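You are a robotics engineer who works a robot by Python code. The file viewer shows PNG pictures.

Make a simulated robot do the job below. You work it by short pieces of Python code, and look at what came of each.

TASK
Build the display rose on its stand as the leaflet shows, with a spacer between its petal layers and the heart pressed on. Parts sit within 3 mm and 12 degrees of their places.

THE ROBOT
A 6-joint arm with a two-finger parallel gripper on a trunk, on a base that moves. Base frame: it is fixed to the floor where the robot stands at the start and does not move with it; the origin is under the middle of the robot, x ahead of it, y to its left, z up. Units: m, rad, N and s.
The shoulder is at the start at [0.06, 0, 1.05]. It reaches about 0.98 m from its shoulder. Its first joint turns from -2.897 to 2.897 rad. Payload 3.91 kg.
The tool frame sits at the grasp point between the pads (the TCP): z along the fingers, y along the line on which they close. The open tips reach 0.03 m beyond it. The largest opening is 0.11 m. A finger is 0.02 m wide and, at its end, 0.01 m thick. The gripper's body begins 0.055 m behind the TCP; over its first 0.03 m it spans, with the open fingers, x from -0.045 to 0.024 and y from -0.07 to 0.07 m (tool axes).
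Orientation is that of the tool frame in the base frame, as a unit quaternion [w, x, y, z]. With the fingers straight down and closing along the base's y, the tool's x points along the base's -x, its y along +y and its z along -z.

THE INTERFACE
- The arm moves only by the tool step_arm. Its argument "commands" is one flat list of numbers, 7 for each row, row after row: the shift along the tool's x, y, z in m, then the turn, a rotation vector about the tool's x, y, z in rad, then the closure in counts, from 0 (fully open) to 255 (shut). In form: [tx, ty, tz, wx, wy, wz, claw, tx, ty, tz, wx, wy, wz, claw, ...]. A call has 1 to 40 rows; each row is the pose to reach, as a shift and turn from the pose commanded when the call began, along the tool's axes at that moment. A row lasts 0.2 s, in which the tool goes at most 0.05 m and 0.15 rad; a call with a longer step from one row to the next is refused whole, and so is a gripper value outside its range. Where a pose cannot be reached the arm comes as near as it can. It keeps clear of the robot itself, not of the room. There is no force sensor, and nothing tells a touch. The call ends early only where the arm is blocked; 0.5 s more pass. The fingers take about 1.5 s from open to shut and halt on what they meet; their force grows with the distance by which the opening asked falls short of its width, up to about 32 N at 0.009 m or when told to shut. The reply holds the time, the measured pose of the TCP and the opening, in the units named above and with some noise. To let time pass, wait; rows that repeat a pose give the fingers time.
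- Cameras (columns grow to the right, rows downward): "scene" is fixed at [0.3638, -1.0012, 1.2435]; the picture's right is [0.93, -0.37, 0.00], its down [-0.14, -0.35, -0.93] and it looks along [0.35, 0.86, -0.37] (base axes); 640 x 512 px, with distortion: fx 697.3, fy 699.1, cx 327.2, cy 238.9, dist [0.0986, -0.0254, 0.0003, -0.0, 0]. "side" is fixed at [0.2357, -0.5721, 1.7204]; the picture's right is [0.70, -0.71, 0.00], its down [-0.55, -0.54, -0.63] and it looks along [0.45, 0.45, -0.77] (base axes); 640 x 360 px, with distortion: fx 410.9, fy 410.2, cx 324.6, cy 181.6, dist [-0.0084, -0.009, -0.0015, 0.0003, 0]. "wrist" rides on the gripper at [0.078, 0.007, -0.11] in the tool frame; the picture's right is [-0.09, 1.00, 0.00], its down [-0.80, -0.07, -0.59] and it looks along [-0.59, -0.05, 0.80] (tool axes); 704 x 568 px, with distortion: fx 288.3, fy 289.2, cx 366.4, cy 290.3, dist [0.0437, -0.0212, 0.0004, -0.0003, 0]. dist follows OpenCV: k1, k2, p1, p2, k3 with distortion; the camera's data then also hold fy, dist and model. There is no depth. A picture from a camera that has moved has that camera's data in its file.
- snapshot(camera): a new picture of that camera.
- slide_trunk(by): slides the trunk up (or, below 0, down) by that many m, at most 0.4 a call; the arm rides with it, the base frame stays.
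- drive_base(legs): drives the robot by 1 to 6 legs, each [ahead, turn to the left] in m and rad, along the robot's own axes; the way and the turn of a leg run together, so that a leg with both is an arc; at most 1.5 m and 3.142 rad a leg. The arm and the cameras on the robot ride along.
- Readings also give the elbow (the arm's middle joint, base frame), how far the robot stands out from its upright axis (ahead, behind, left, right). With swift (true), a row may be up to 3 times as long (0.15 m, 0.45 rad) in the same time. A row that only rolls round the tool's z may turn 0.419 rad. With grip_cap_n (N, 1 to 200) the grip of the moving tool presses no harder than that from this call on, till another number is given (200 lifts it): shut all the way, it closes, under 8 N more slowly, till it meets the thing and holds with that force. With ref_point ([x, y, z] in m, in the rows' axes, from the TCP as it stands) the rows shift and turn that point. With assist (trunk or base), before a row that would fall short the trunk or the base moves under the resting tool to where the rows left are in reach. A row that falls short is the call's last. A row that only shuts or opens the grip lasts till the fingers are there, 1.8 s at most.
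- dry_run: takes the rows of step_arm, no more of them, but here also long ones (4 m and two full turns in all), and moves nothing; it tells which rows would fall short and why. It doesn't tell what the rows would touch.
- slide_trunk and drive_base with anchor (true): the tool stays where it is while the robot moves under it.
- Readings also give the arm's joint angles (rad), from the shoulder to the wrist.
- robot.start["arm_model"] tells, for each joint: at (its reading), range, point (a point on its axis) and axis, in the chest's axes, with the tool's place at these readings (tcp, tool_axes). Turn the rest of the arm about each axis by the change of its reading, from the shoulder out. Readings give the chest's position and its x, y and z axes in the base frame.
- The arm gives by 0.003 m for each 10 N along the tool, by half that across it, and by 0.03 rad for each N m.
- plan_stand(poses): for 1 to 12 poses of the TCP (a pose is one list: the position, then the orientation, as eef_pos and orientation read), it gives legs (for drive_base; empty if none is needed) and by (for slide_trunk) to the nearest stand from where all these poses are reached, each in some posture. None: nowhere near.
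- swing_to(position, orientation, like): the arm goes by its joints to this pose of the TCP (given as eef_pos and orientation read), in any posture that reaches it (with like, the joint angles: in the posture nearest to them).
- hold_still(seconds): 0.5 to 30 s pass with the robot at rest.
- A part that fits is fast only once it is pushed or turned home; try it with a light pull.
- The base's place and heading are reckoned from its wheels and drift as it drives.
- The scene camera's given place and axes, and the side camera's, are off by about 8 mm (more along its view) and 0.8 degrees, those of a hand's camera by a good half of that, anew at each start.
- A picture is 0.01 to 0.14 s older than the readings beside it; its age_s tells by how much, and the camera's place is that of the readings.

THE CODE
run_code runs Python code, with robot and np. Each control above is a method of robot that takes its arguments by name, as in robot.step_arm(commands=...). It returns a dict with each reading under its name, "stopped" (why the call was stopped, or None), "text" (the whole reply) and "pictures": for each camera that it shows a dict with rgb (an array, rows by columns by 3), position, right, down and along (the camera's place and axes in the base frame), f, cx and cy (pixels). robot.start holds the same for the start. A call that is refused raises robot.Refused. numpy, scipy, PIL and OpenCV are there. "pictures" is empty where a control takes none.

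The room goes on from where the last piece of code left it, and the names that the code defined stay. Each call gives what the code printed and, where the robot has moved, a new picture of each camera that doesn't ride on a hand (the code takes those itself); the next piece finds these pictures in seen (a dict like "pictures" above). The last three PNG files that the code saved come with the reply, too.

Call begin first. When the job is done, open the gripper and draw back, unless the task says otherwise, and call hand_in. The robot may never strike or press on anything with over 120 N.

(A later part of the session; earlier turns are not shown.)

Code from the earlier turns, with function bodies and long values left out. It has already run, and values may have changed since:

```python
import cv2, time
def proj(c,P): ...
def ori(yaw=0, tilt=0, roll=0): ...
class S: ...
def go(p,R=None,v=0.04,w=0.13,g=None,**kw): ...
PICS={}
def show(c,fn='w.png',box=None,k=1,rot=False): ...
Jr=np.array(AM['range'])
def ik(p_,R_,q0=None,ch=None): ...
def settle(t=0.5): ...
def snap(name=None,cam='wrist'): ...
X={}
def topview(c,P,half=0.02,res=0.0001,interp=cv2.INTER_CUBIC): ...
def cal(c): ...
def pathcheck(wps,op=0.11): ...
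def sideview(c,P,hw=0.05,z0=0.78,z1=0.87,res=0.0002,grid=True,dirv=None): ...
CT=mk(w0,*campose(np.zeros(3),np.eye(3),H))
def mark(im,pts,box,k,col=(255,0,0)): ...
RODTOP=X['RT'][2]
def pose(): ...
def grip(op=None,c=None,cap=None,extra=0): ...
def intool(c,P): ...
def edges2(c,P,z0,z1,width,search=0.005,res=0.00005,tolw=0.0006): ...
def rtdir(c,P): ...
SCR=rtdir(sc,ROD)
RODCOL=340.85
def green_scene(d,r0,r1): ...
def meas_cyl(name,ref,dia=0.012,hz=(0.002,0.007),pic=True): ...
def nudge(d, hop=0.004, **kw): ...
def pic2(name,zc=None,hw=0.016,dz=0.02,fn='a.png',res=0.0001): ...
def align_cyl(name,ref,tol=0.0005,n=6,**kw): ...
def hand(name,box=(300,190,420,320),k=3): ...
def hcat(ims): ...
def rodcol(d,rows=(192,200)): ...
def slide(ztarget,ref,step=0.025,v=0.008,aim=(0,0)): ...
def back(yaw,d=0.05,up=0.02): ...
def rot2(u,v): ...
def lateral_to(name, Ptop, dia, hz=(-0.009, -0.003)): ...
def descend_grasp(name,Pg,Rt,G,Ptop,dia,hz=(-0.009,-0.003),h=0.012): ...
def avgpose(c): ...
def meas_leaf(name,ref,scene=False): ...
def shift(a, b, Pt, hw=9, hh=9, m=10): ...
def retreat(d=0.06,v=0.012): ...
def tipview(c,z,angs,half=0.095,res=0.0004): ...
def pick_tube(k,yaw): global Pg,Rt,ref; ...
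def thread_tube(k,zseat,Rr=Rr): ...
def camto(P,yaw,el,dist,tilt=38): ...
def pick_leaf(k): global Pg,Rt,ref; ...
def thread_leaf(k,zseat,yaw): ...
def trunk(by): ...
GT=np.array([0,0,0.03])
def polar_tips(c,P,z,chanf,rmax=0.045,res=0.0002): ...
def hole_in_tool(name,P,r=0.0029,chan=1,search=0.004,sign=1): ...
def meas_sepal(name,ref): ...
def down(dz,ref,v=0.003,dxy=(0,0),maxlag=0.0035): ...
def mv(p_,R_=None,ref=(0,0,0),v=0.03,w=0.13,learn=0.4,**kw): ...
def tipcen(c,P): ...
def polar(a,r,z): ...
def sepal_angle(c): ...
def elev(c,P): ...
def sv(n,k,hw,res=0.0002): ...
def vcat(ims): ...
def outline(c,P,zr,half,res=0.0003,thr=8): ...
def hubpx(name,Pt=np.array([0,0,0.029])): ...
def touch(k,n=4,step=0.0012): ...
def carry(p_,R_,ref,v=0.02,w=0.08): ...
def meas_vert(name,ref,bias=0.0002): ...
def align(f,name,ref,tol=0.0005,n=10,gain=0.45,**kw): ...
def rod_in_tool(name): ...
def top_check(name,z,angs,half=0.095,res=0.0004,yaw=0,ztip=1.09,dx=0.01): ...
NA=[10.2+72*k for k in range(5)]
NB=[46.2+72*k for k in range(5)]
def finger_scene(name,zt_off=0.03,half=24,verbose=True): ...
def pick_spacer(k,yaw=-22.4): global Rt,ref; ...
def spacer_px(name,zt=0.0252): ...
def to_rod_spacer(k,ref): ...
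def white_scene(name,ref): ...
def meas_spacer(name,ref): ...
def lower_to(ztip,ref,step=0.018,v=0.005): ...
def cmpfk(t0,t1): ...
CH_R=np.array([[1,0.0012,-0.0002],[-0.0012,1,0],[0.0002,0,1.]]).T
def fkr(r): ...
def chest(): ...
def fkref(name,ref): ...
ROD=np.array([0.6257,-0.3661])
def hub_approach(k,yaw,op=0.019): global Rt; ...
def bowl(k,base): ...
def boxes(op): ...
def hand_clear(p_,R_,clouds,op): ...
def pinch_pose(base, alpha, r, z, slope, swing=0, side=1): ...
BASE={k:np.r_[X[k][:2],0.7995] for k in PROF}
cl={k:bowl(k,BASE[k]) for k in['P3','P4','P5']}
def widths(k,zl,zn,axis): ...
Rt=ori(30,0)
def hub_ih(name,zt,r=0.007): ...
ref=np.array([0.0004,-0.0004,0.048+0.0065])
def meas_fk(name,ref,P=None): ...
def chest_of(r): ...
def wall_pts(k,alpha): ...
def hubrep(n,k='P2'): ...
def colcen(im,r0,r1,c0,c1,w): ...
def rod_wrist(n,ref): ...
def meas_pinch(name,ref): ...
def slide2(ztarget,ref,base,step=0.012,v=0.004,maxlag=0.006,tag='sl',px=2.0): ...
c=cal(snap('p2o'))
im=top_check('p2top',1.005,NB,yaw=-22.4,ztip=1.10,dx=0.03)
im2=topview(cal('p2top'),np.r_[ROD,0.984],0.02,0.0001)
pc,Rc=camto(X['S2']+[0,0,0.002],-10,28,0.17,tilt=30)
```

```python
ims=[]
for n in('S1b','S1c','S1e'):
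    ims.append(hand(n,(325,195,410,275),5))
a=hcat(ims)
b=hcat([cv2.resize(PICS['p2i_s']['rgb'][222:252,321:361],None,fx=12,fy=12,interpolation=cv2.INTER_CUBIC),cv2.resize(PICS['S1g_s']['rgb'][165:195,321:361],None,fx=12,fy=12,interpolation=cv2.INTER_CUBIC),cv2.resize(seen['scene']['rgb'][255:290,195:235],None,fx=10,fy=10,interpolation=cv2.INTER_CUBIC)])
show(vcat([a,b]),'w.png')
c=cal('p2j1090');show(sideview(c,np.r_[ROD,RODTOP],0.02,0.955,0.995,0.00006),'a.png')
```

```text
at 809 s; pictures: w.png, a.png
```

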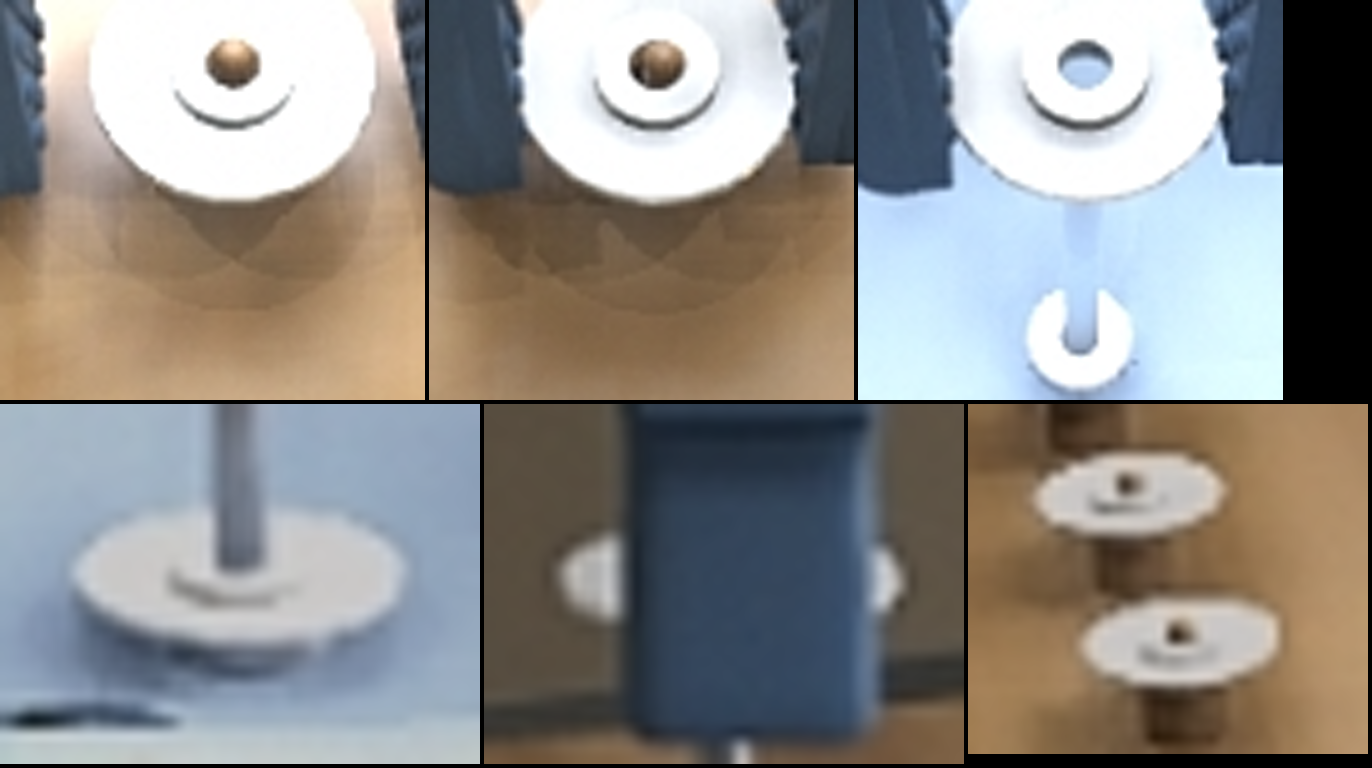

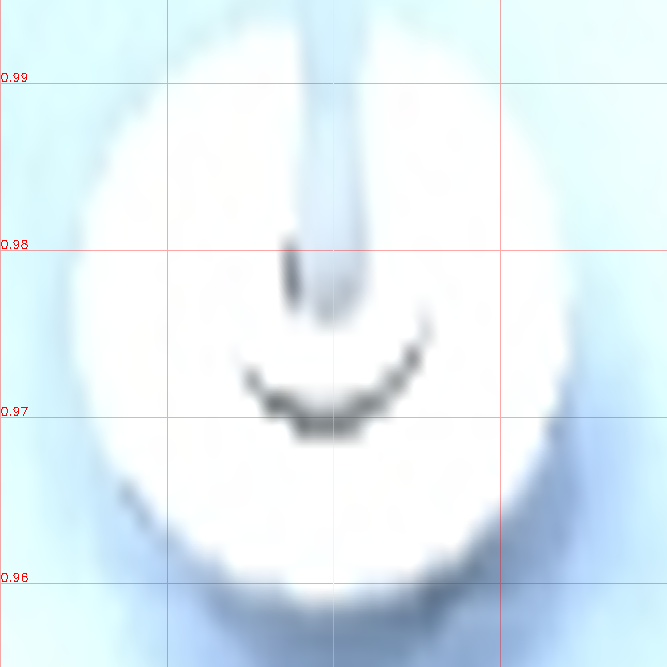

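```python
def pick_spacer(k,yaw=-22.4,ztip=0.798):
    global Rt,ref
    Rt=ori(yaw,0);P=X[k]
    mv(np.r_[P[:2],0.89],Rt,GT,v=0.04);grip(0.038,cap=12)
    mv(np.r_[P[:2],0.83],Rt,GT,v=0.02);mv(np.r_[P[:2],0.810],Rt,GT,v=0.008);settle()
    for i in range(4):
        t,c=hole_in_tool(k+'a',P,r=0.0147,chan=2,sign=-1)
        if abs(t[1])<0.0006 and abs(t[0])<0.0015: break
        assert abs(t[:2]).max()<0.004
        nudge(c['tR'][:,:2]@t[:2]*0.6)
    down(pose()[0][2]-0.03-ztip,GT,v=0.004,maxlag=0.006);settle();t,c=hole_in_tool(k+'b',P,r=0.0147,chan=2,sign=-1)
mv((0.56,-0.07,1.0),ori(-22.4,0),GT,v=0.04)
pick_spacer('S2');show(hand('S2b',(300,180,430,300),5),'w.png')
```

```text
t811 at [ 0.5578 -0.07    0.9988] e [-2.2 -0.  -1.2] rot [-0.  -0.   0.3] open 0.0599 q [ 0.19 -0.02  0.    2.12  0.    1.04  0.2 ]
t812 at [ 0.553  -0.0489  0.8891] e [-0.6  0.6 -0.9] rot [ 0.1 -0.1  0.4] open 0.0599 q [0.14 0.13 0.   2.3  0.   0.71 0.25]
grip 167 opening 0.0374
t815 at [ 0.5543 -0.0484  0.8303] e [0.7 1.1 0.3] rot [ 0.  -0.1  0.3] open 0.0374 q [0.14 0.26 0.   2.34 0.   0.53 0.25]
t816 at [ 0.5539 -0.0498  0.81  ] e [ 0.3 -0.2  0. ] rot [ 0.1 -0.1  0.3] open 0.0374 q [0.14 0.31 0.   2.36 0.   0.47 0.24]
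seen off [ 0.4 -0.6  0. ] in tool [-0.2 -0.3 39. ] score 61
t817 ref-rod [ -71.8  315.9 -234.9] z 0.7984 fk-cmd [-2.4  0.2  2.7] [ 0.1 -0.1  0.3] open 0.0374
seen off [ 0.2 -0.5  0. ] in tool [ 0.1  0.1 27.4] score 60
at 818 s; pictures: scene, side, w.png
```

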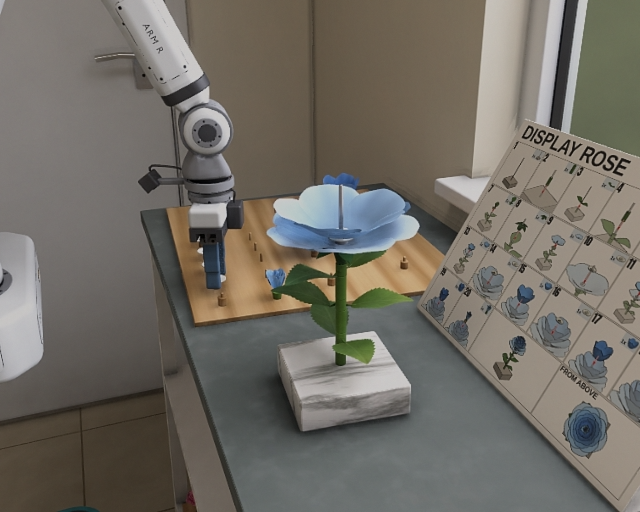

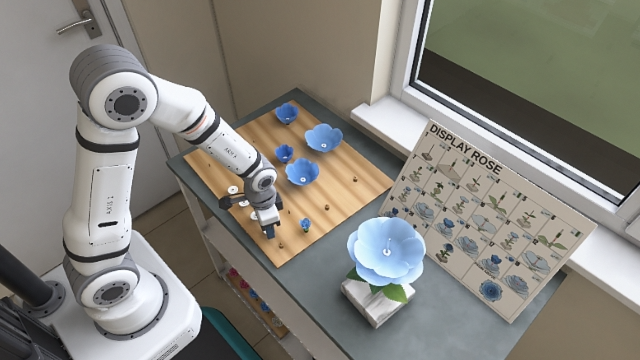

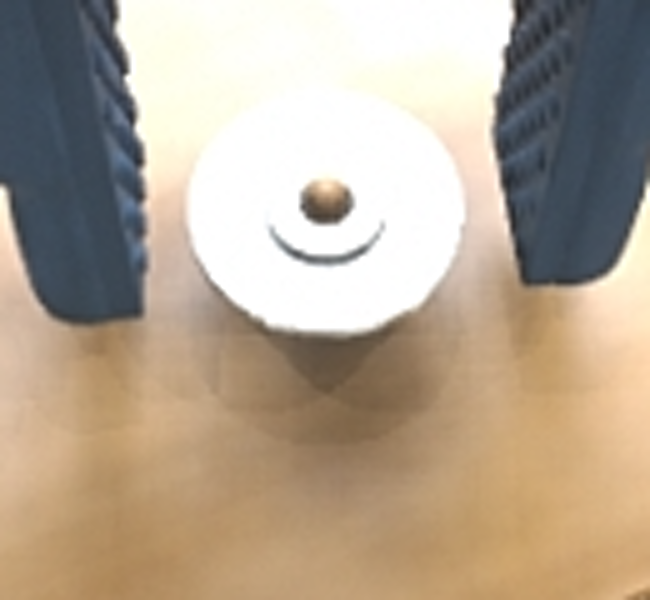

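```python
grip(0.025,extra=2);settle();snap('S2c')
ref=np.array([0.0,0,0.0275])
down(-0.004,ref,v=0.002,maxlag=0.006);settle();snap('S2d');print(shift('S2c','S2d',np.array([0.008,0,0.026]),14,9,8))
print(spacer_px('S2d',0.0265))
show(hcat([hand(n,(310,190,420,290),4) for n in('S2b','S2c','S2d')]),'w.png')
```

```text
grip 197 opening 0.0277
t821 ref-rod [ -72.9  316.1 -228.6] z 0.8047 fk-cmd [-3.4  0.3  2.4] [ 0.1 -0.   0.3] open 0.0277
(array([0., 0.]), 1.0)
(array([0.0013, 0.0002, 0.0245]), 144.14895629882812)
at 821 s; pictures: scene, side, w.png
```

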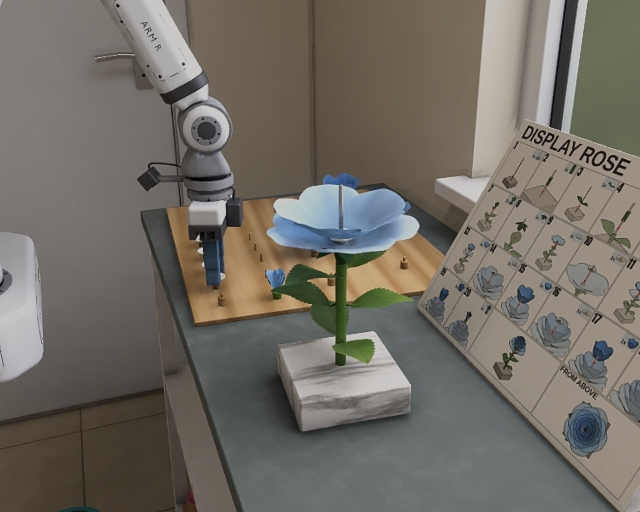

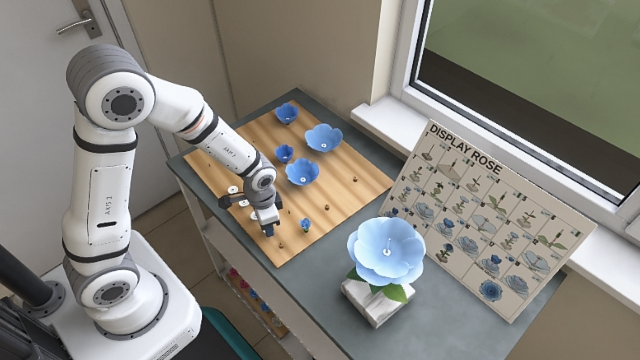

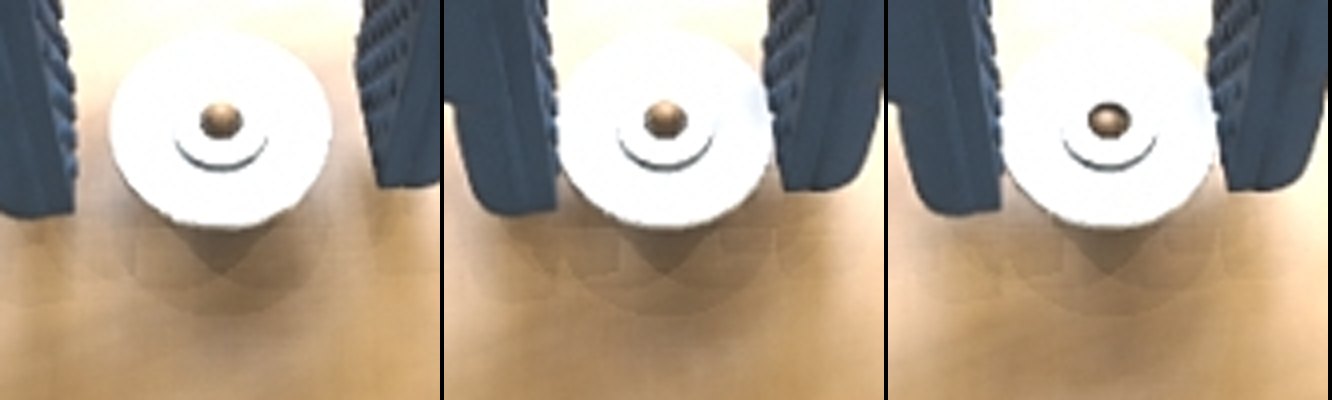

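```python
ref=np.array([0.0008,0.0001,0.0275])
to_rod_spacer('S2',ref)
down(0.009,ref,maxlag=0.006);settle()
print(align(meas_spacer,'S2g',ref))
print(spacer_px('S2h',0.0265),fkref('S2g',ref))
pic2('S2g',1.035,0.02,0.02,res=0.00008)
```

```text
t822 at [ 0.5544 -0.0492  0.8259] e [0.8 0.3 0.9] rot [ 0.  -0.1  0.4] open 0.0273 q [0.14 0.28 0.   2.35 0.   0.52 0.25]
t824 at [ 0.5526 -0.05    0.902 ] e [-1.  -0.4  2. ] rot [ 0.1 -0.1  0.3] open 0.0273 q [0.14 0.11 0.   2.28 0.   0.75 0.24]
t826 at [ 0.5802 -0.1589  1.0856] e [0.2 1.1 0.6] rot [ 0.1 -0.1  0.4] open 0.0273 q [ 0.39  0.03  0.    1.82  0.    1.29 -0.01]
t827 at [ 0.6261 -0.3664  1.0849] e [ 0.4 -0.3 -0.1] rot [ 0.1 -0.   0.3] open 0.0273 q [ 0.71  0.41  0.    1.32  0.    1.41 -0.32]
t829 at [ 0.6269 -0.3658  1.0436] e [ 1.2  0.3 -1.7] rot [ 0.1 -0.   0.3] open 0.0273 q [ 0.7   0.43  0.    1.41  0.    1.3  -0.32]
t830 ref-rod [ 0.8 -0.8  1.6] z 1.0349 fk-cmd [-1.6  0.2  2.2] [ 0.1 -0.   0.2] open 0.0273
w 21.8 centre 2.44 mm; readings 2.19 mm [ 1.8 -1.4] white -2.88 w 36.9  e [ 0.98 -0.99]
w 22.0 centre 1.48 mm; readings 0.94 mm [ 0.3 -1.8] white -2.79 w 34.8  e [-0.23 -1.43]
w 22.0 centre 0.89 mm; readings 0.17 mm [ 0.2 -0. ] white -3.49 w 35.5  e [-0.19  0.23]
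True
(array([0.0009, 0.0002, 0.0245]), 90.16495513916016) [ 0.6252 -0.3657  1.0357]
at 834 s; pictures: scene, side, a.png
```

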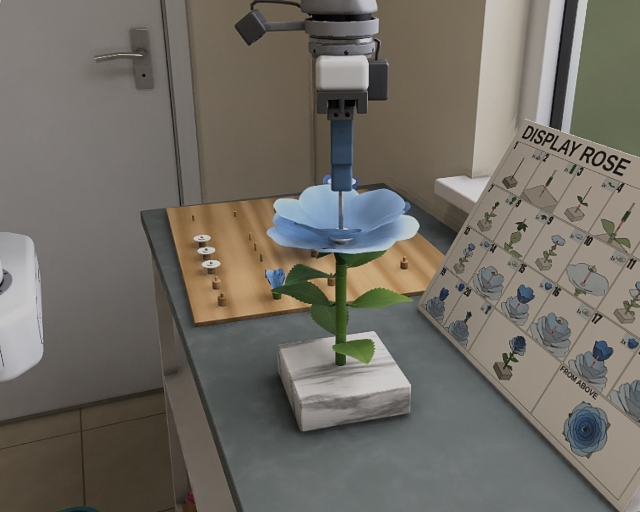

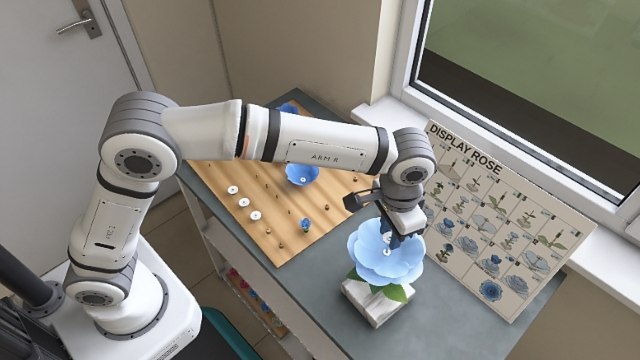

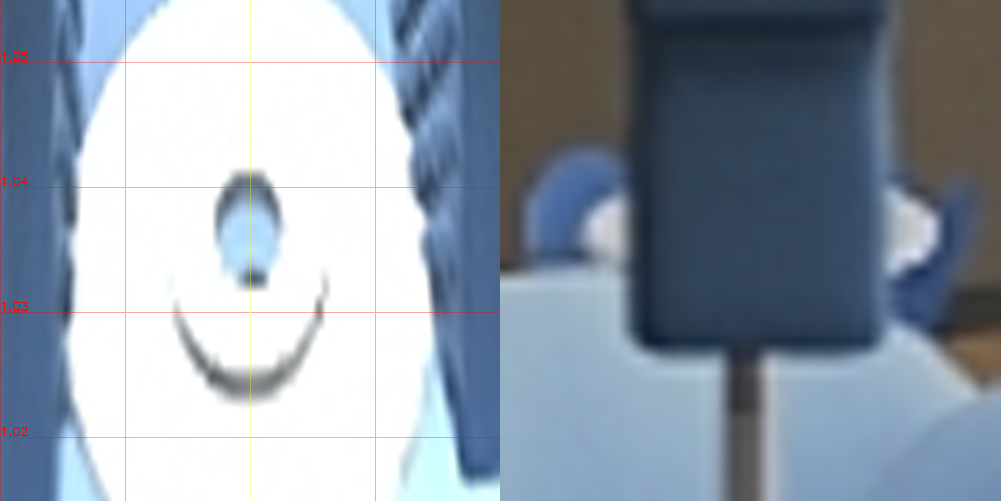

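```python
def white_scene(name,ref):
    c=cal(name);d=PICS[name+'_s'];zb=(c['tp']+c['tR']@ref)[2];row=int(round(184.5-(zb+0.001-RODTOP)/0.00108))
    im=d['rgb'][row-3:row+4,319:364].astype(float);w_=np.clip(im[...,0]-1.5*np.clip(im[...,2]-im[...,0]-10,0,None),0,None);g=np.sort(w_,0)[-2:].mean(0)
    x=np.arange(0,44,0.02);gi=np.interp(x,np.arange(45),g);bg=max(np.median(g[:3]),np.median(g[-3:]));m=gi>(bg+g.max())/2
    return (319+(x[m].min()+x[m].max())/2-RODCOL)*0.00102,x[m].max()-x[m].min()
print(white_scene('S2g',ref),white_scene('S1g',np.array([0.0017,0,0.025])))
down(0.006,ref,v=0.002,dxy=-0.0003*SCR,maxlag=0.005);print(spacer_px('S2i',0.0265));print(shift('S2h','S2i',np.array([0.008,0,0.026]),14,7,8))
show(hcat([hand(n,(310,190,420,290),5) for n in('S2h','S2i')]),'w.png')
```

```text
(np.float64(0.0006629999999999769), np.float64(27.0)) (np.float64(0.000438599999999949), np.float64(27.760000000000005))
t835 ref-rod [-0.4  0.2 -5.3] z 1.0280 fk-cmd [-2.2 -0.   1.3] [0.1 0.  0.2] open 0.0273
(array([0.0006, 0.0002, 0.0245]), 86.9822769165039)
(array([0., 0.]), 0.99)
at 835 s; pictures: scene, side, w.png
```

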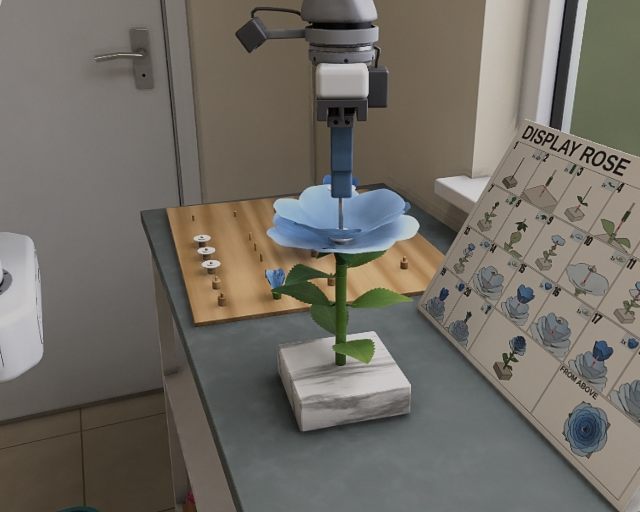

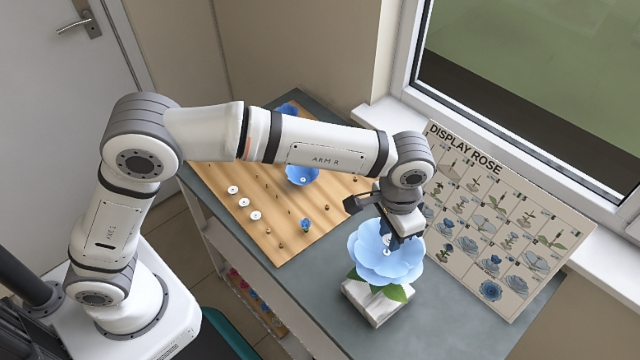

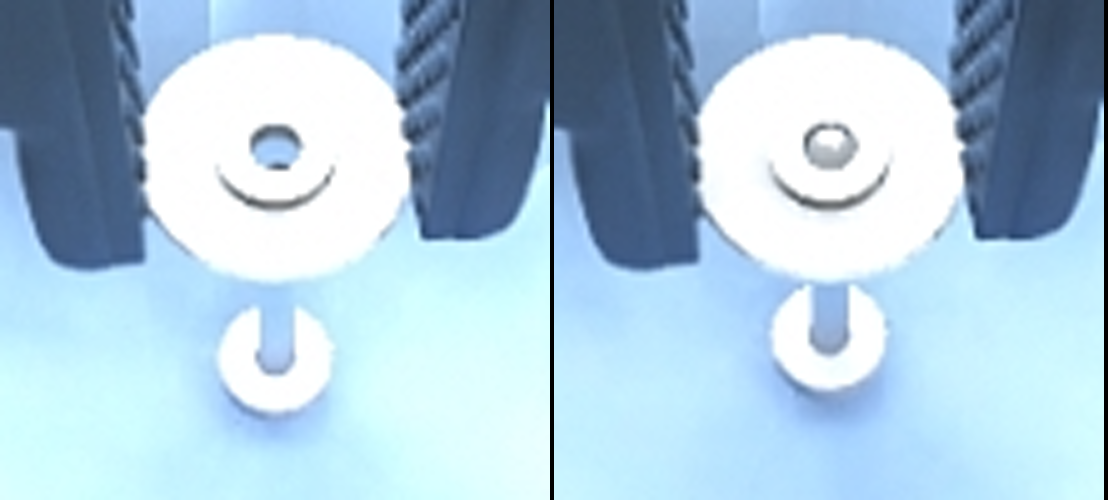

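```python
lower_to(0.991,ref)
snap('S2j');grip(0.034,extra=1);settle();snap('S2k')
go(S.p+[0,0,0.02],v=0.006,quiet=True);go(S.p+[0,0,0.06],v=0.02,quiet=True);settle();snap('S2l');snap('S2l_s','scene')
show(hcat([hand(n,(300,180,430,330),3) for n in('S2j','S2k','S2l')]),'w.png')
show(PICS['S2l_s'],'a.png',box=(260,170,425,270),k=6)
```

```text
t836 ref-rod [ -0.2  -0.  -22.4] z 1.0109 fk-cmd [-2.1 -0.1  2.2] [ 0.  -0.1  0.3] open 0.0273
t838 ref-rod [ -0.5   0.2 -40.3] z 0.9930 fk-cmd [-2.3  0.   1.8] [ 0.1 -0.1  0.3] open 0.0273
grip 176 opening 0.034
at 842 s; pictures: scene, side, w.png, a.png
```

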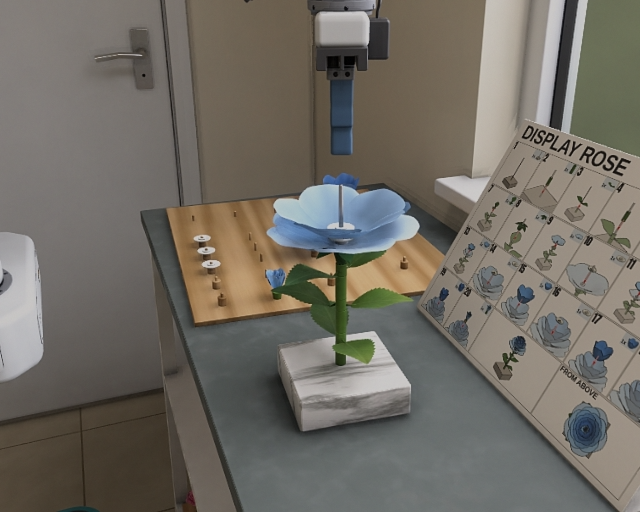

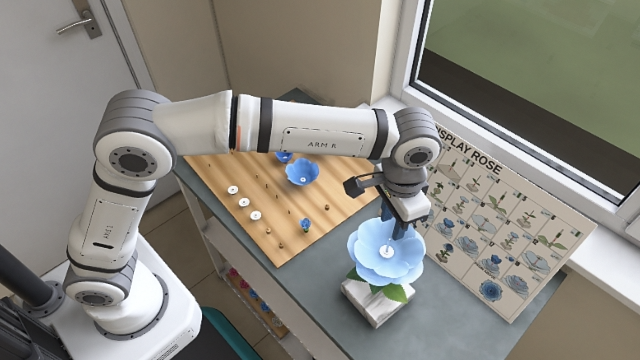

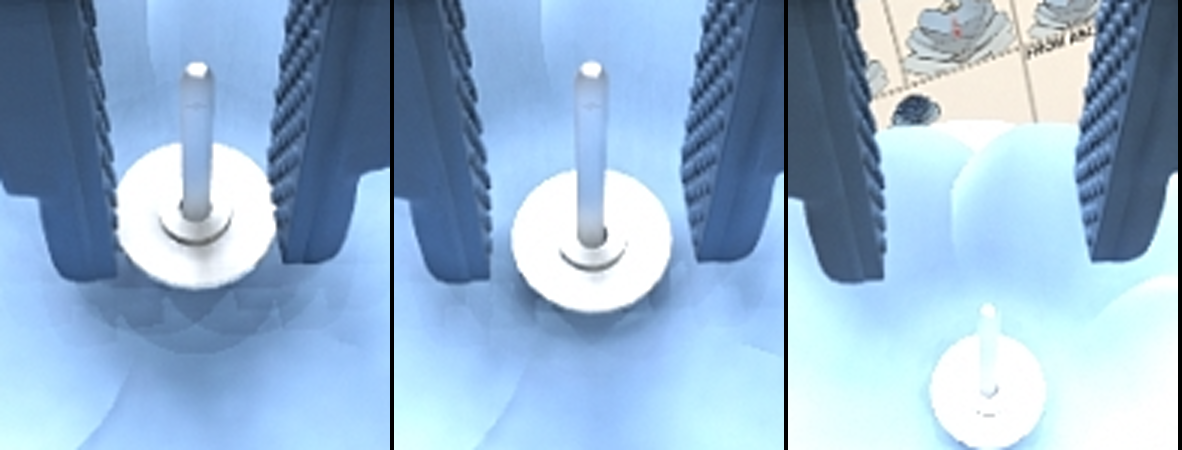

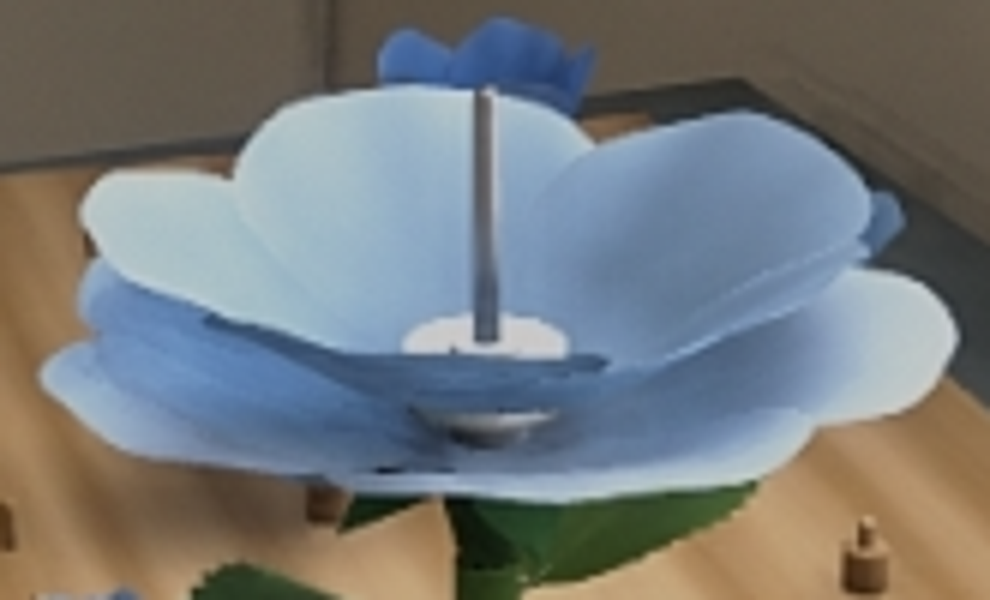

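```python
print(Jr.round(2))
clp={'P4':bowl('P4',BASE['P4']),'P5':bowl('P5',BASE['P5']),'P6':bowl('P6',BASE['P6']),'leaflet':cl['leaflet'],'heart':cl['heart']}
clr={'P1':bowl('P1',np.r_[ROD,0.9672]),'P2':bowl('P2',np.r_[ROD,0.9785]),'leaflet':cl['leaflet']}
def bestik(p_,R_,ch):
    out=[]
    for q0 in([0,0.5,0,1.5,0,1,0],[0.3,0.4,0,1.8,1.5,0.8,-0.6],[0.3,0.4,0,1.8,-1.5,0.8,0.6],[0.5,0.4,0,1.5,1,1,2],[0.5,0.4,0,1.5,-1,1,-2],[0,0.4,0,1.5,-1,1,2],[0,0.4,0,1.5,1,1,-2]):
        q,e=ik(p_,R_,q0,ch)
        if e<0.001 and q[5]>0 and not any(abs(q-o).max()<0.05 for o in out): out.append(q)
    return [o.round(2).tolist() for o in out]
for chz in(0.9886,0.85):
  ch_=(np.array([0.1356,-0.0001,chz]),CH_R)
  for al in(120,264):
    for side in(1,-1):
        p_,R_=pinch_pose(BASE['P3'],al,0.045,0.031,46,0,side)
        print(chz,al,side,hand_clear(p_,R_,clp,0.02),bestik(p_,R_,ch_))
        for turn in((-1.5,70.5) if al==120 else(-1.5,-73.5)):
            p2,R2=pinch_pose(np.r_[ROD,0.9875],al+turn,0.045,0.031,46,0,side)
            print('      ',turn,hand_clear(p2,R2,clr,0.012),bestik(p2,R2,ch_))
```

```text
[[-2.86  2.86]
 [-1.47  2.06]
 [ 0.    0.  ]
 [ 0.03  2.57]
 [-2.86  2.86]
 [-2.01  2.01]
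 [-3.    3.  ]]
0.9886 120 1 P4 88(tip) P5 21(body) P6 44(fing) leaflet 301(tip) heart 285(tip) lowest 0.817 [[-0.4, 0.86, 0.0, 1.46, -0.97, 0.99, -2.63]]
       -1.5 P1 25(tip) P2 3(tip) leaflet 288(tip) lowest 1.007 []
       70.5 P1 25(tip) P2 3(tip) leaflet 305(tip) lowest 1.007 [[1.06, 0.25, 0.0, 1.92, 0.95, 0.94, -0.26]]
0.9886 120 -1 P4 88(tip) P5 21(body) P6 44(fing) leaflet 301(tip) heart 249(cam) lowest 0.817 [[-0.4, 0.86, 0.0, 1.46, -0.97, 0.99, 0.51]]
       -1.5 P1 25(tip) P2 3(tip) leaflet 288(tip) lowest 1.007 [[0.51, 0.06, 0.0, 2.17, -1.07, 0.44, -0.12]]
       70.5 P1 25(tip) P2 3(tip) leaflet 305(tip) lowest 1.007 [[1.06, 0.25, 0.0, 1.92, 0.95, 0.94, 2.88]]
0.9886 264 1 P4 71(cam) P5 159(tip) P6 102(tip) leaflet 42(wrist) heart 138(cam) lowest 0.817 [[0.22, 0.97, 0.0, 1.23, 0.83, 1.21, -0.53]]
       -1.5 P1 25(tip) P2 3(tip) leaflet 262(tip) lowest 1.007 [[0.96, 0.87, 0.0, 0.89, 0.53, 1.95, -0.77]]
       -73.5 P1 25(tip) P2 3(tip) leaflet 305(tip) lowest 1.007 [[1.06, 0.25, 0.0, 1.92, 0.95, 0.94, -0.26]]
0.9886 264 -1 P4 72(fing) P5 159(tip) P6 102(tip) leaflet 42(wrist) heart 184(wrist) lowest 0.817 [[0.22, 0.97, 0.0, 1.23, 0.83, 1.21, 2.61]]
       -1.5 P1 25(tip) P2 3(tip) leaflet 220(cam) lowest 1.007 [[0.96, 0.87, 0.0, 0.89, 0.53, 1.95, 2.37]]
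       -73.5 P1 25(tip) P2 3(tip) leaflet 305(tip) lowest 1.007 [[1.06, 0.25, 0.0, 1.92, 0.95, 0.94, 2.88]]
0.85 120 1 P4 88(tip) P5 21(body) P6 44(fing) leaflet 301(tip) heart 285(tip) lowest 0.817 [[-0.4, 0.67, 0.0, 1.38, -0.86, 1.15, -2.87]]
       -1.5 P1 25(tip) P2 3(tip) leaflet 288(tip) lowest 1.007 [[0.51, -0.07, 0.0, 1.91, -0.61, 0.71, 2.49]]
       70.5 P1 25(tip) P2 3(tip) leaflet 305(tip) lowest 1.007 [[1.06, 0.14, 0.0, 1.67, 0.8, 1.17, 0.06]]
0.85 120 -1 P4 88(tip) P5 21(body) P6 44(fing) leaflet 301(tip) heart 249(cam) lowest 0.817 [[-0.4, 0.67, 0.0, 1.38, -0.86, 1.15, 0.27]]
       -1.5 P1 25(tip) P2 3(tip) leaflet 288(tip) lowest 1.007 [[0.51, -0.07, 0.0, 1.91, -0.61, 0.71, -0.65]]
       70.5 P1 25(tip) P2 3(tip) leaflet 305(tip) lowest 1.007 []
0.85 264 1 P4 71(cam) P5 159(tip) P6 102(tip) leaflet 42(wrist) heart 138(cam) lowest 0.817 [[0.22, 0.81, 0.0, 1.14, 0.78, 1.38, -0.34]]
       -1.5 P1 25(tip) P2 3(tip) leaflet 262(tip) lowest 1.007 []
       -73.5 P1 25(tip) P2 3(tip) leaflet 305(tip) lowest 1.007 [[1.06, 0.14, 0.0, 1.67, 0.8, 1.17, 0.06]]
0.85 264 -1 P4 72(fing) P5 159(tip) P6 102(tip) leaflet 42(wrist) heart 184(wrist) lowest 0.817 [[0.22, 0.81, 0.0, 1.14, 0.78, 1.38, 2.8]]
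       -1.5 P1 25(tip) P2 3(tip) leaflet 220(cam) lowest 1.007 []
       -73.5 P1 25(tip) P2 3(tip) leaflet 305(tip) lowest 1.007 []
at 842 s; pictures: none, as the robot has not moved
```

```python
pp,Rp=pinch_pose(BASE['P3'],120,0.047,0.032,46,0,-1)
pre=pp-Rp[:,2]*0.05
w3=[(np.array([0.68,-0.2,1.12]),ori(-22.4,0)),(pre+[0,0,0.12],Rp),(pre,Rp),(pp,Rp)]
pathcheck(w3,0.02)
for d in(0,0.025,0.05): print(hand_clear(pp-Rp[:,2]*d,Rp,clp,0.02))
grip(0.020,cap=15)
mv(*w3[0],v=0.04);mv(*w3[1],v=0.035,w=0.12);mv(pre+[0,0,0.04],Rp,v=0.02);settle();snap('p3a');mv(pre,Rp,v=0.01);settle()
c=cal(snap('p3b'))
im=mark(c['rgb'],proj(c,np.r_[wall_pts('P3',120),[X['P3']]]),(260,110,480,360),4)
show(np.rot90(im,-1),'w.png');print((np.array([intool(c,p) for p in wall_pts('P3',120)])*1e3).round(1))
```

```text
max joint step 0.07 rod 0.037 leaflet 0.235 lowest 0.814 q [-0.4   0.85  0.    1.46 -0.97  0.99  0.51]
P4 88(tip) P5 21(body) P6 44(fing) leaflet 303(tip) heart 251(cam) lowest 0.818
P4 92(tip) P5 34(body) P6 44(fing) leaflet 318(tip) heart 269(cam) lowest 0.836
P4 102(tip) P5 46(fing) P6 46(tip) leaflet 335(tip) heart 287(cam) lowest 0.854
grip 209 opening 0.0196
t844 at [ 0.6806 -0.201   1.1182] e [ 0.6 -1.  -1.8] rot [0.  0.  0.3] open 0.0196 q [ 0.39  0.3   0.    1.47  0.    1.37 -0.01]
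t847 at [0.8232 0.1517 1.011 ] e [-0.1  0.3  2. ] rot [0.2 0.  0.3] open 0.0196 q [-0.46  0.64  0.    1.38 -0.83  1.2   0.28]
t849 at [0.8211 0.1525 0.9291] e [-2.2  1.   0.1] rot [0.3 0.  0.2] open 0.0196 q [-0.46  0.73  0.    1.46 -0.89  1.09  0.42]
t850 at [0.8227 0.1518 0.8889] e [-0.6  0.3 -0.2] rot [0.3 0.1 0.3] open 0.0196 q [-0.46  0.79  0.    1.47 -0.92  1.05  0.48]
[[ -0.3 -12.3 136.4]
 [ -0.3  -3.5 123.8]
 [ -0.4  -0.5 112.6]
 [ -0.4  -0.2  98.4]
 [ -0.5  -0.5  83.6]
 [ -0.6   0.6  64.5]]
at 851 s; pictures: scene, side, w.png
```

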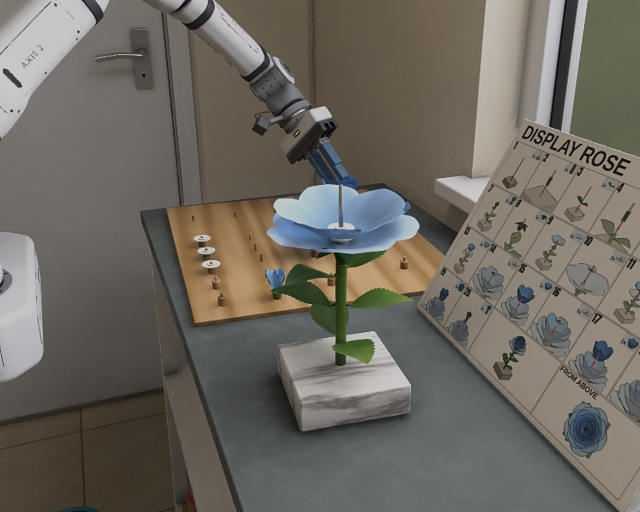

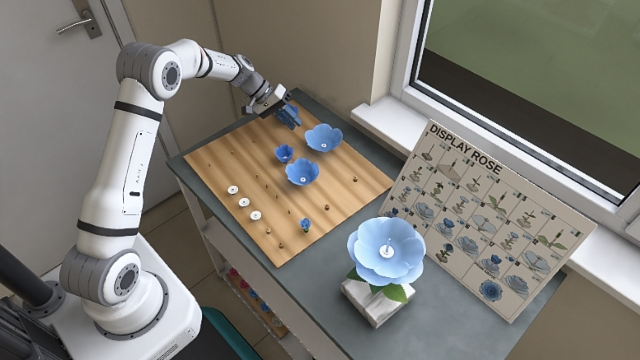

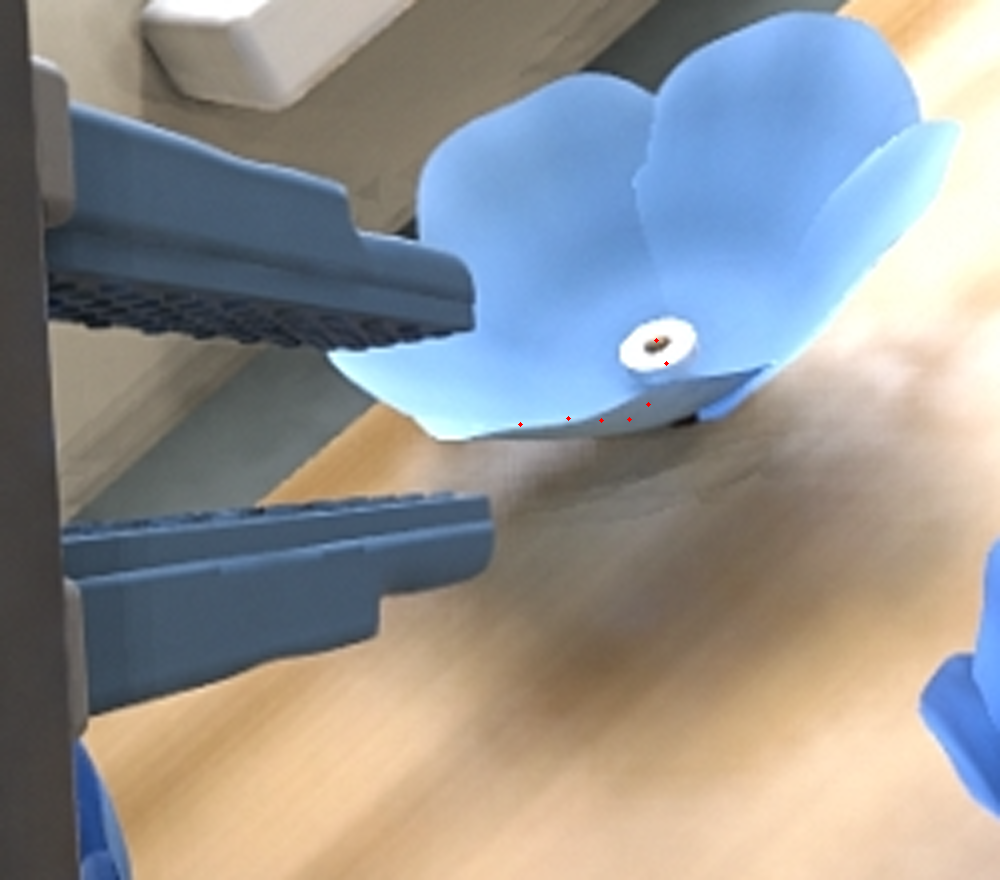

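```python
mv(pp-Rp[:,2]*0.022+Rp[:,1]*0.001,Rp,v=0.008);settle();snap('p3c')
mv(pp+Rp[:,1]*0.001,Rp,v=0.006);settle();snap('p3d')
grip(0.009,cap=12,extra=2);settle();snap('p3e')
ims=[]
for n in('p3c','p3d','p3e'):
    c=cal(n);ims.append(np.rot90(mark(c['rgb'],proj(c,np.r_[wall_pts('P3',120),[X['P3']]]),(290,120,400,340),4),-1))
show(vcat(ims),'w.png');print((np.array([intool(c,p) for p in wall_pts('P3',120)])*1e3).round(1))
```

```text
t852 at [0.8323 0.1349 0.8697] e [-0.4 -0.3  1.5] rot [ 0.2 -0.   0.3] open 0.0196 q [-0.43  0.82  0.    1.47 -0.95  1.01  0.5 ]
t854 at [0.8394 0.121  0.8532] e [-0.9 -0.9  0.8] rot [ 0.3 -0.   0.1] open 0.0196 q [-0.4   0.85  0.    1.47 -0.97  0.98  0.51]
grip 234 opening 0.0109
[[ -0.5 -11.6  86.4]
 [ -0.6  -2.9  73.8]
 [ -0.6   0.2  62.6]
 [ -0.7   0.5  48.4]
 [ -0.7   0.1  33.6]
 [ -0.8   1.2  14.5]]
at 857 s; pictures: scene, side, w.png
```

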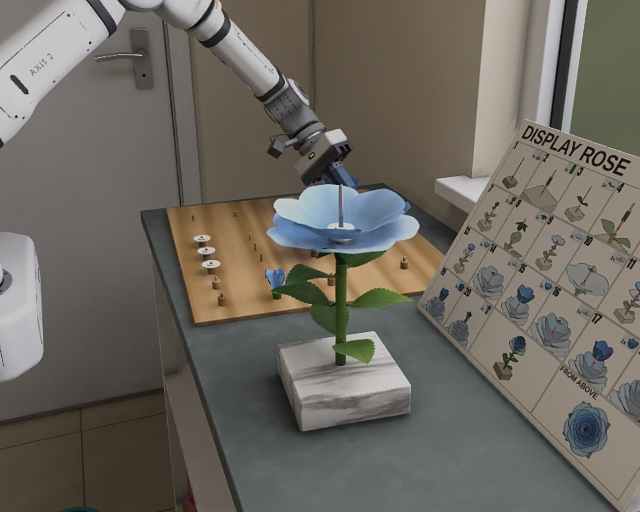

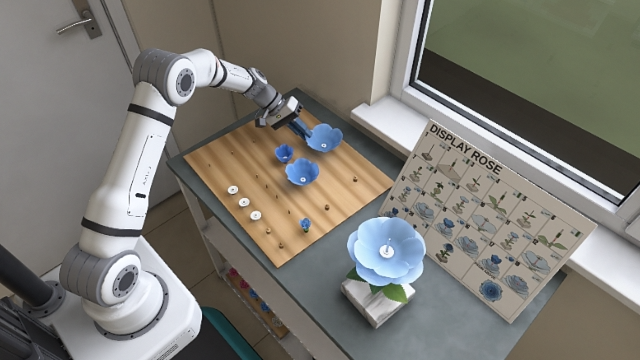

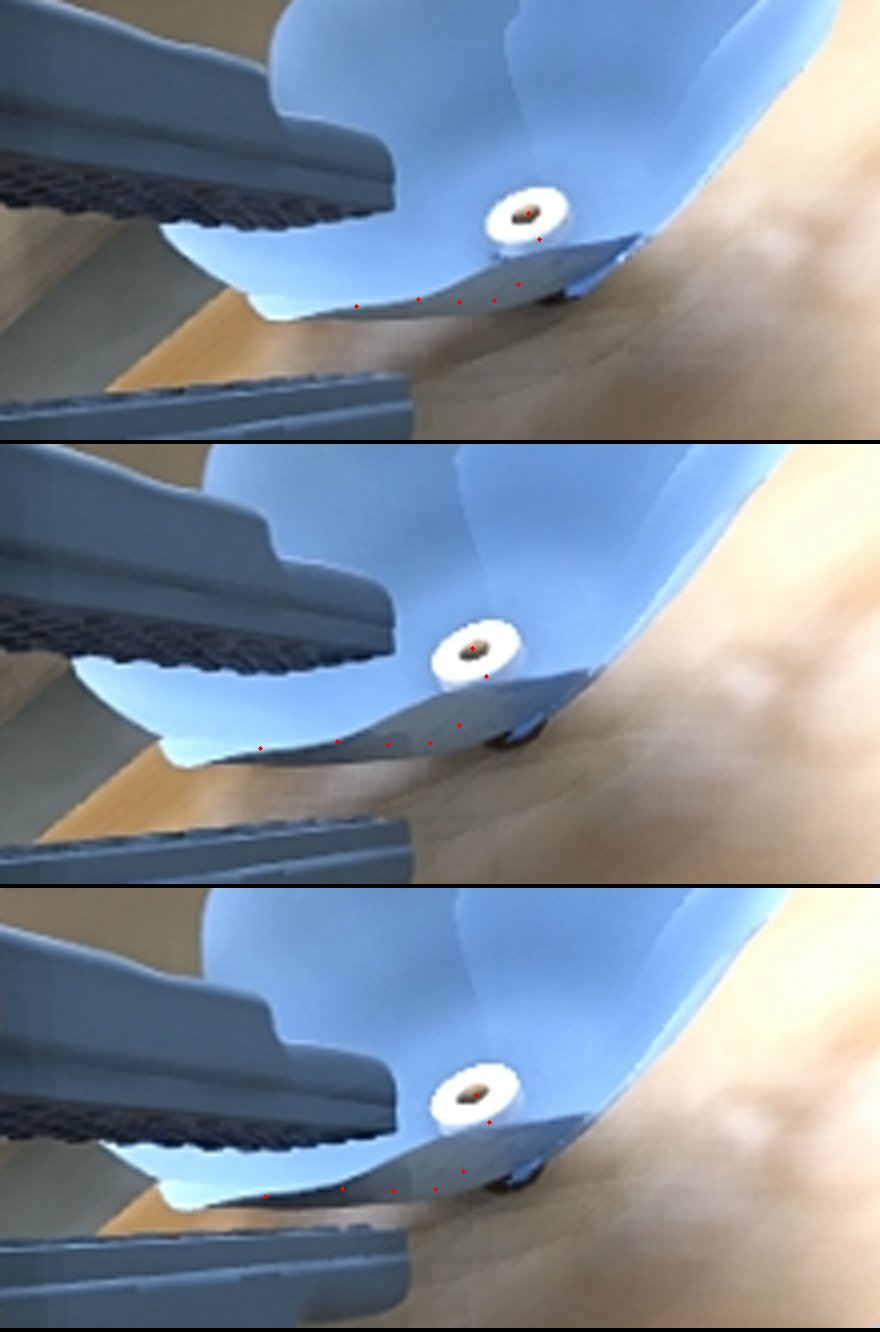

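```python
go(S.p+Rp[:,1]*0.0013,v=0.002,quiet=True);settle();snap('p3f')
grip(c=255,cap=15,extra=3);settle();snap('p3g')
hubT=np.mean([intool(cal(n),X['P3']) for n in('p3f','p3g')],0);print(hubT*1e3,shift('p3f','p3g',hubT,7,7,8))
show(vcat([np.rot90(mark(PICS[n]['rgb'],[proj(CT,hubT)],(250,90,400,360),3),-1) for n in('p3f','p3g')]),'w.png',k=1.2)
```

```text
grip 255 opening 0.0032
[ -0.1226 -18.5125  81.3291] (array([-7.75,  1.  ]), 0.87)
at 860 s; pictures: scene, side, w.png
```

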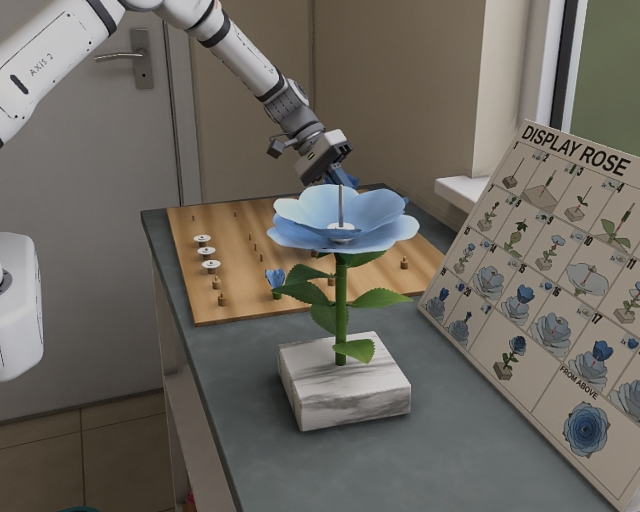

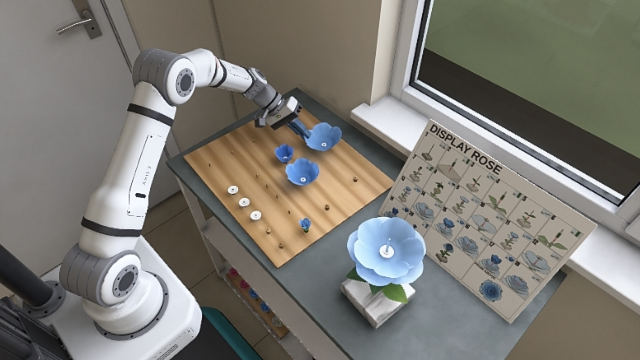

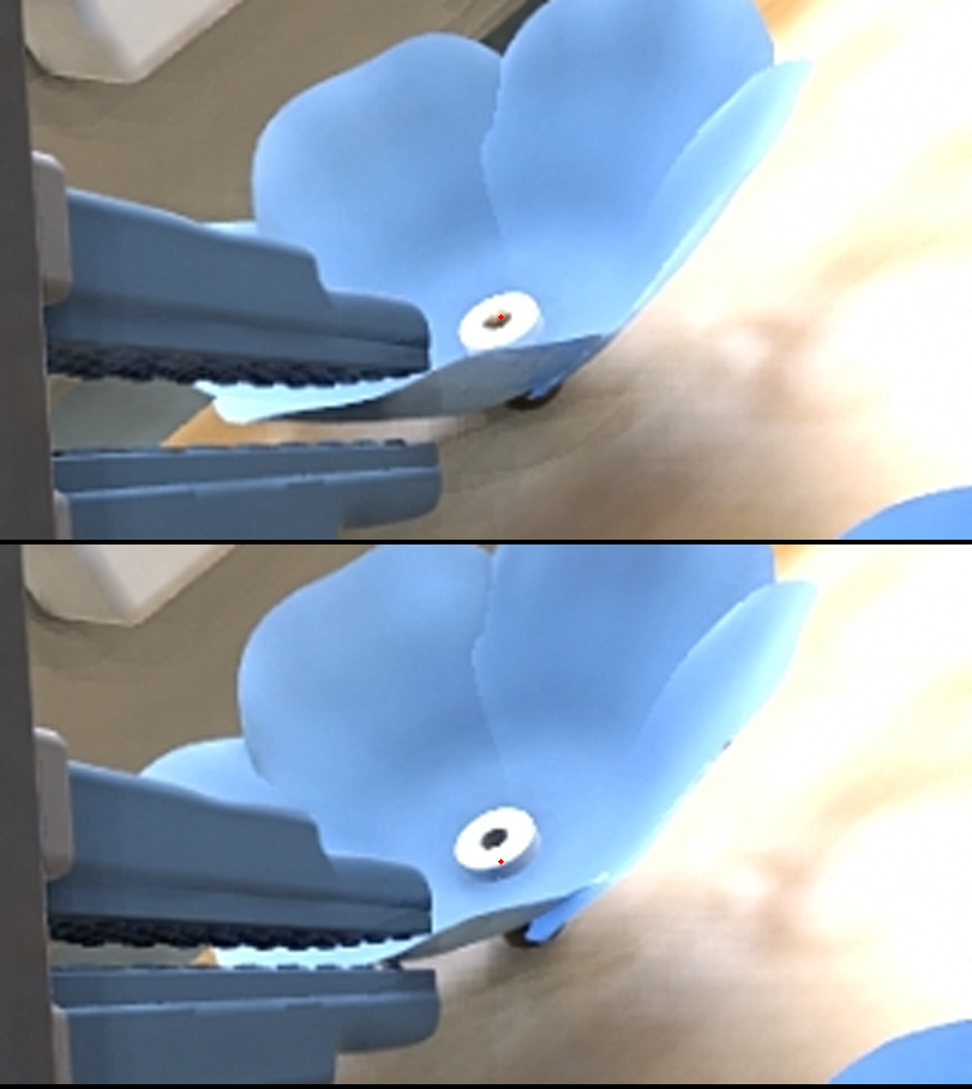

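```python
hubT3=hubT+np.array([0,-0.005,-0.002])
down(-0.008,hubT3,v=0.002,maxlag=0.008);settle();snap('p3h');print(shift('p3g','p3h',hubT3,7,7,8))
down(-0.03,hubT3,v=0.006,maxlag=0.008);settle();snap('p3i');print(shift('p3g','p3i',hubT3,7,7,8))
show(hcat([np.rot90(mark(PICS[n]['rgb'],[(0,0)],(210,90,400,350),2),-1) for n in('p3f','p3i')]),'w.png',k=1.5)
```

```text
t862 ref-rod [ 250.6  426.9 -213.8] z 0.8195 fk-cmd [-2.9  1.3  4.6] [ 0.3 -0.   0.2] open 0.0032
(array([-1.,  0.]), 0.99)
t864 ref-rod [ 249.9  427.  -184. ] z 0.8493 fk-cmd [-3.5  1.3  4.5] [ 0.4 -0.1  0.1] open 0.0032
(array([-1.25,  0.25]), 0.97)
at 864 s; pictures: scene, side, w.png
```

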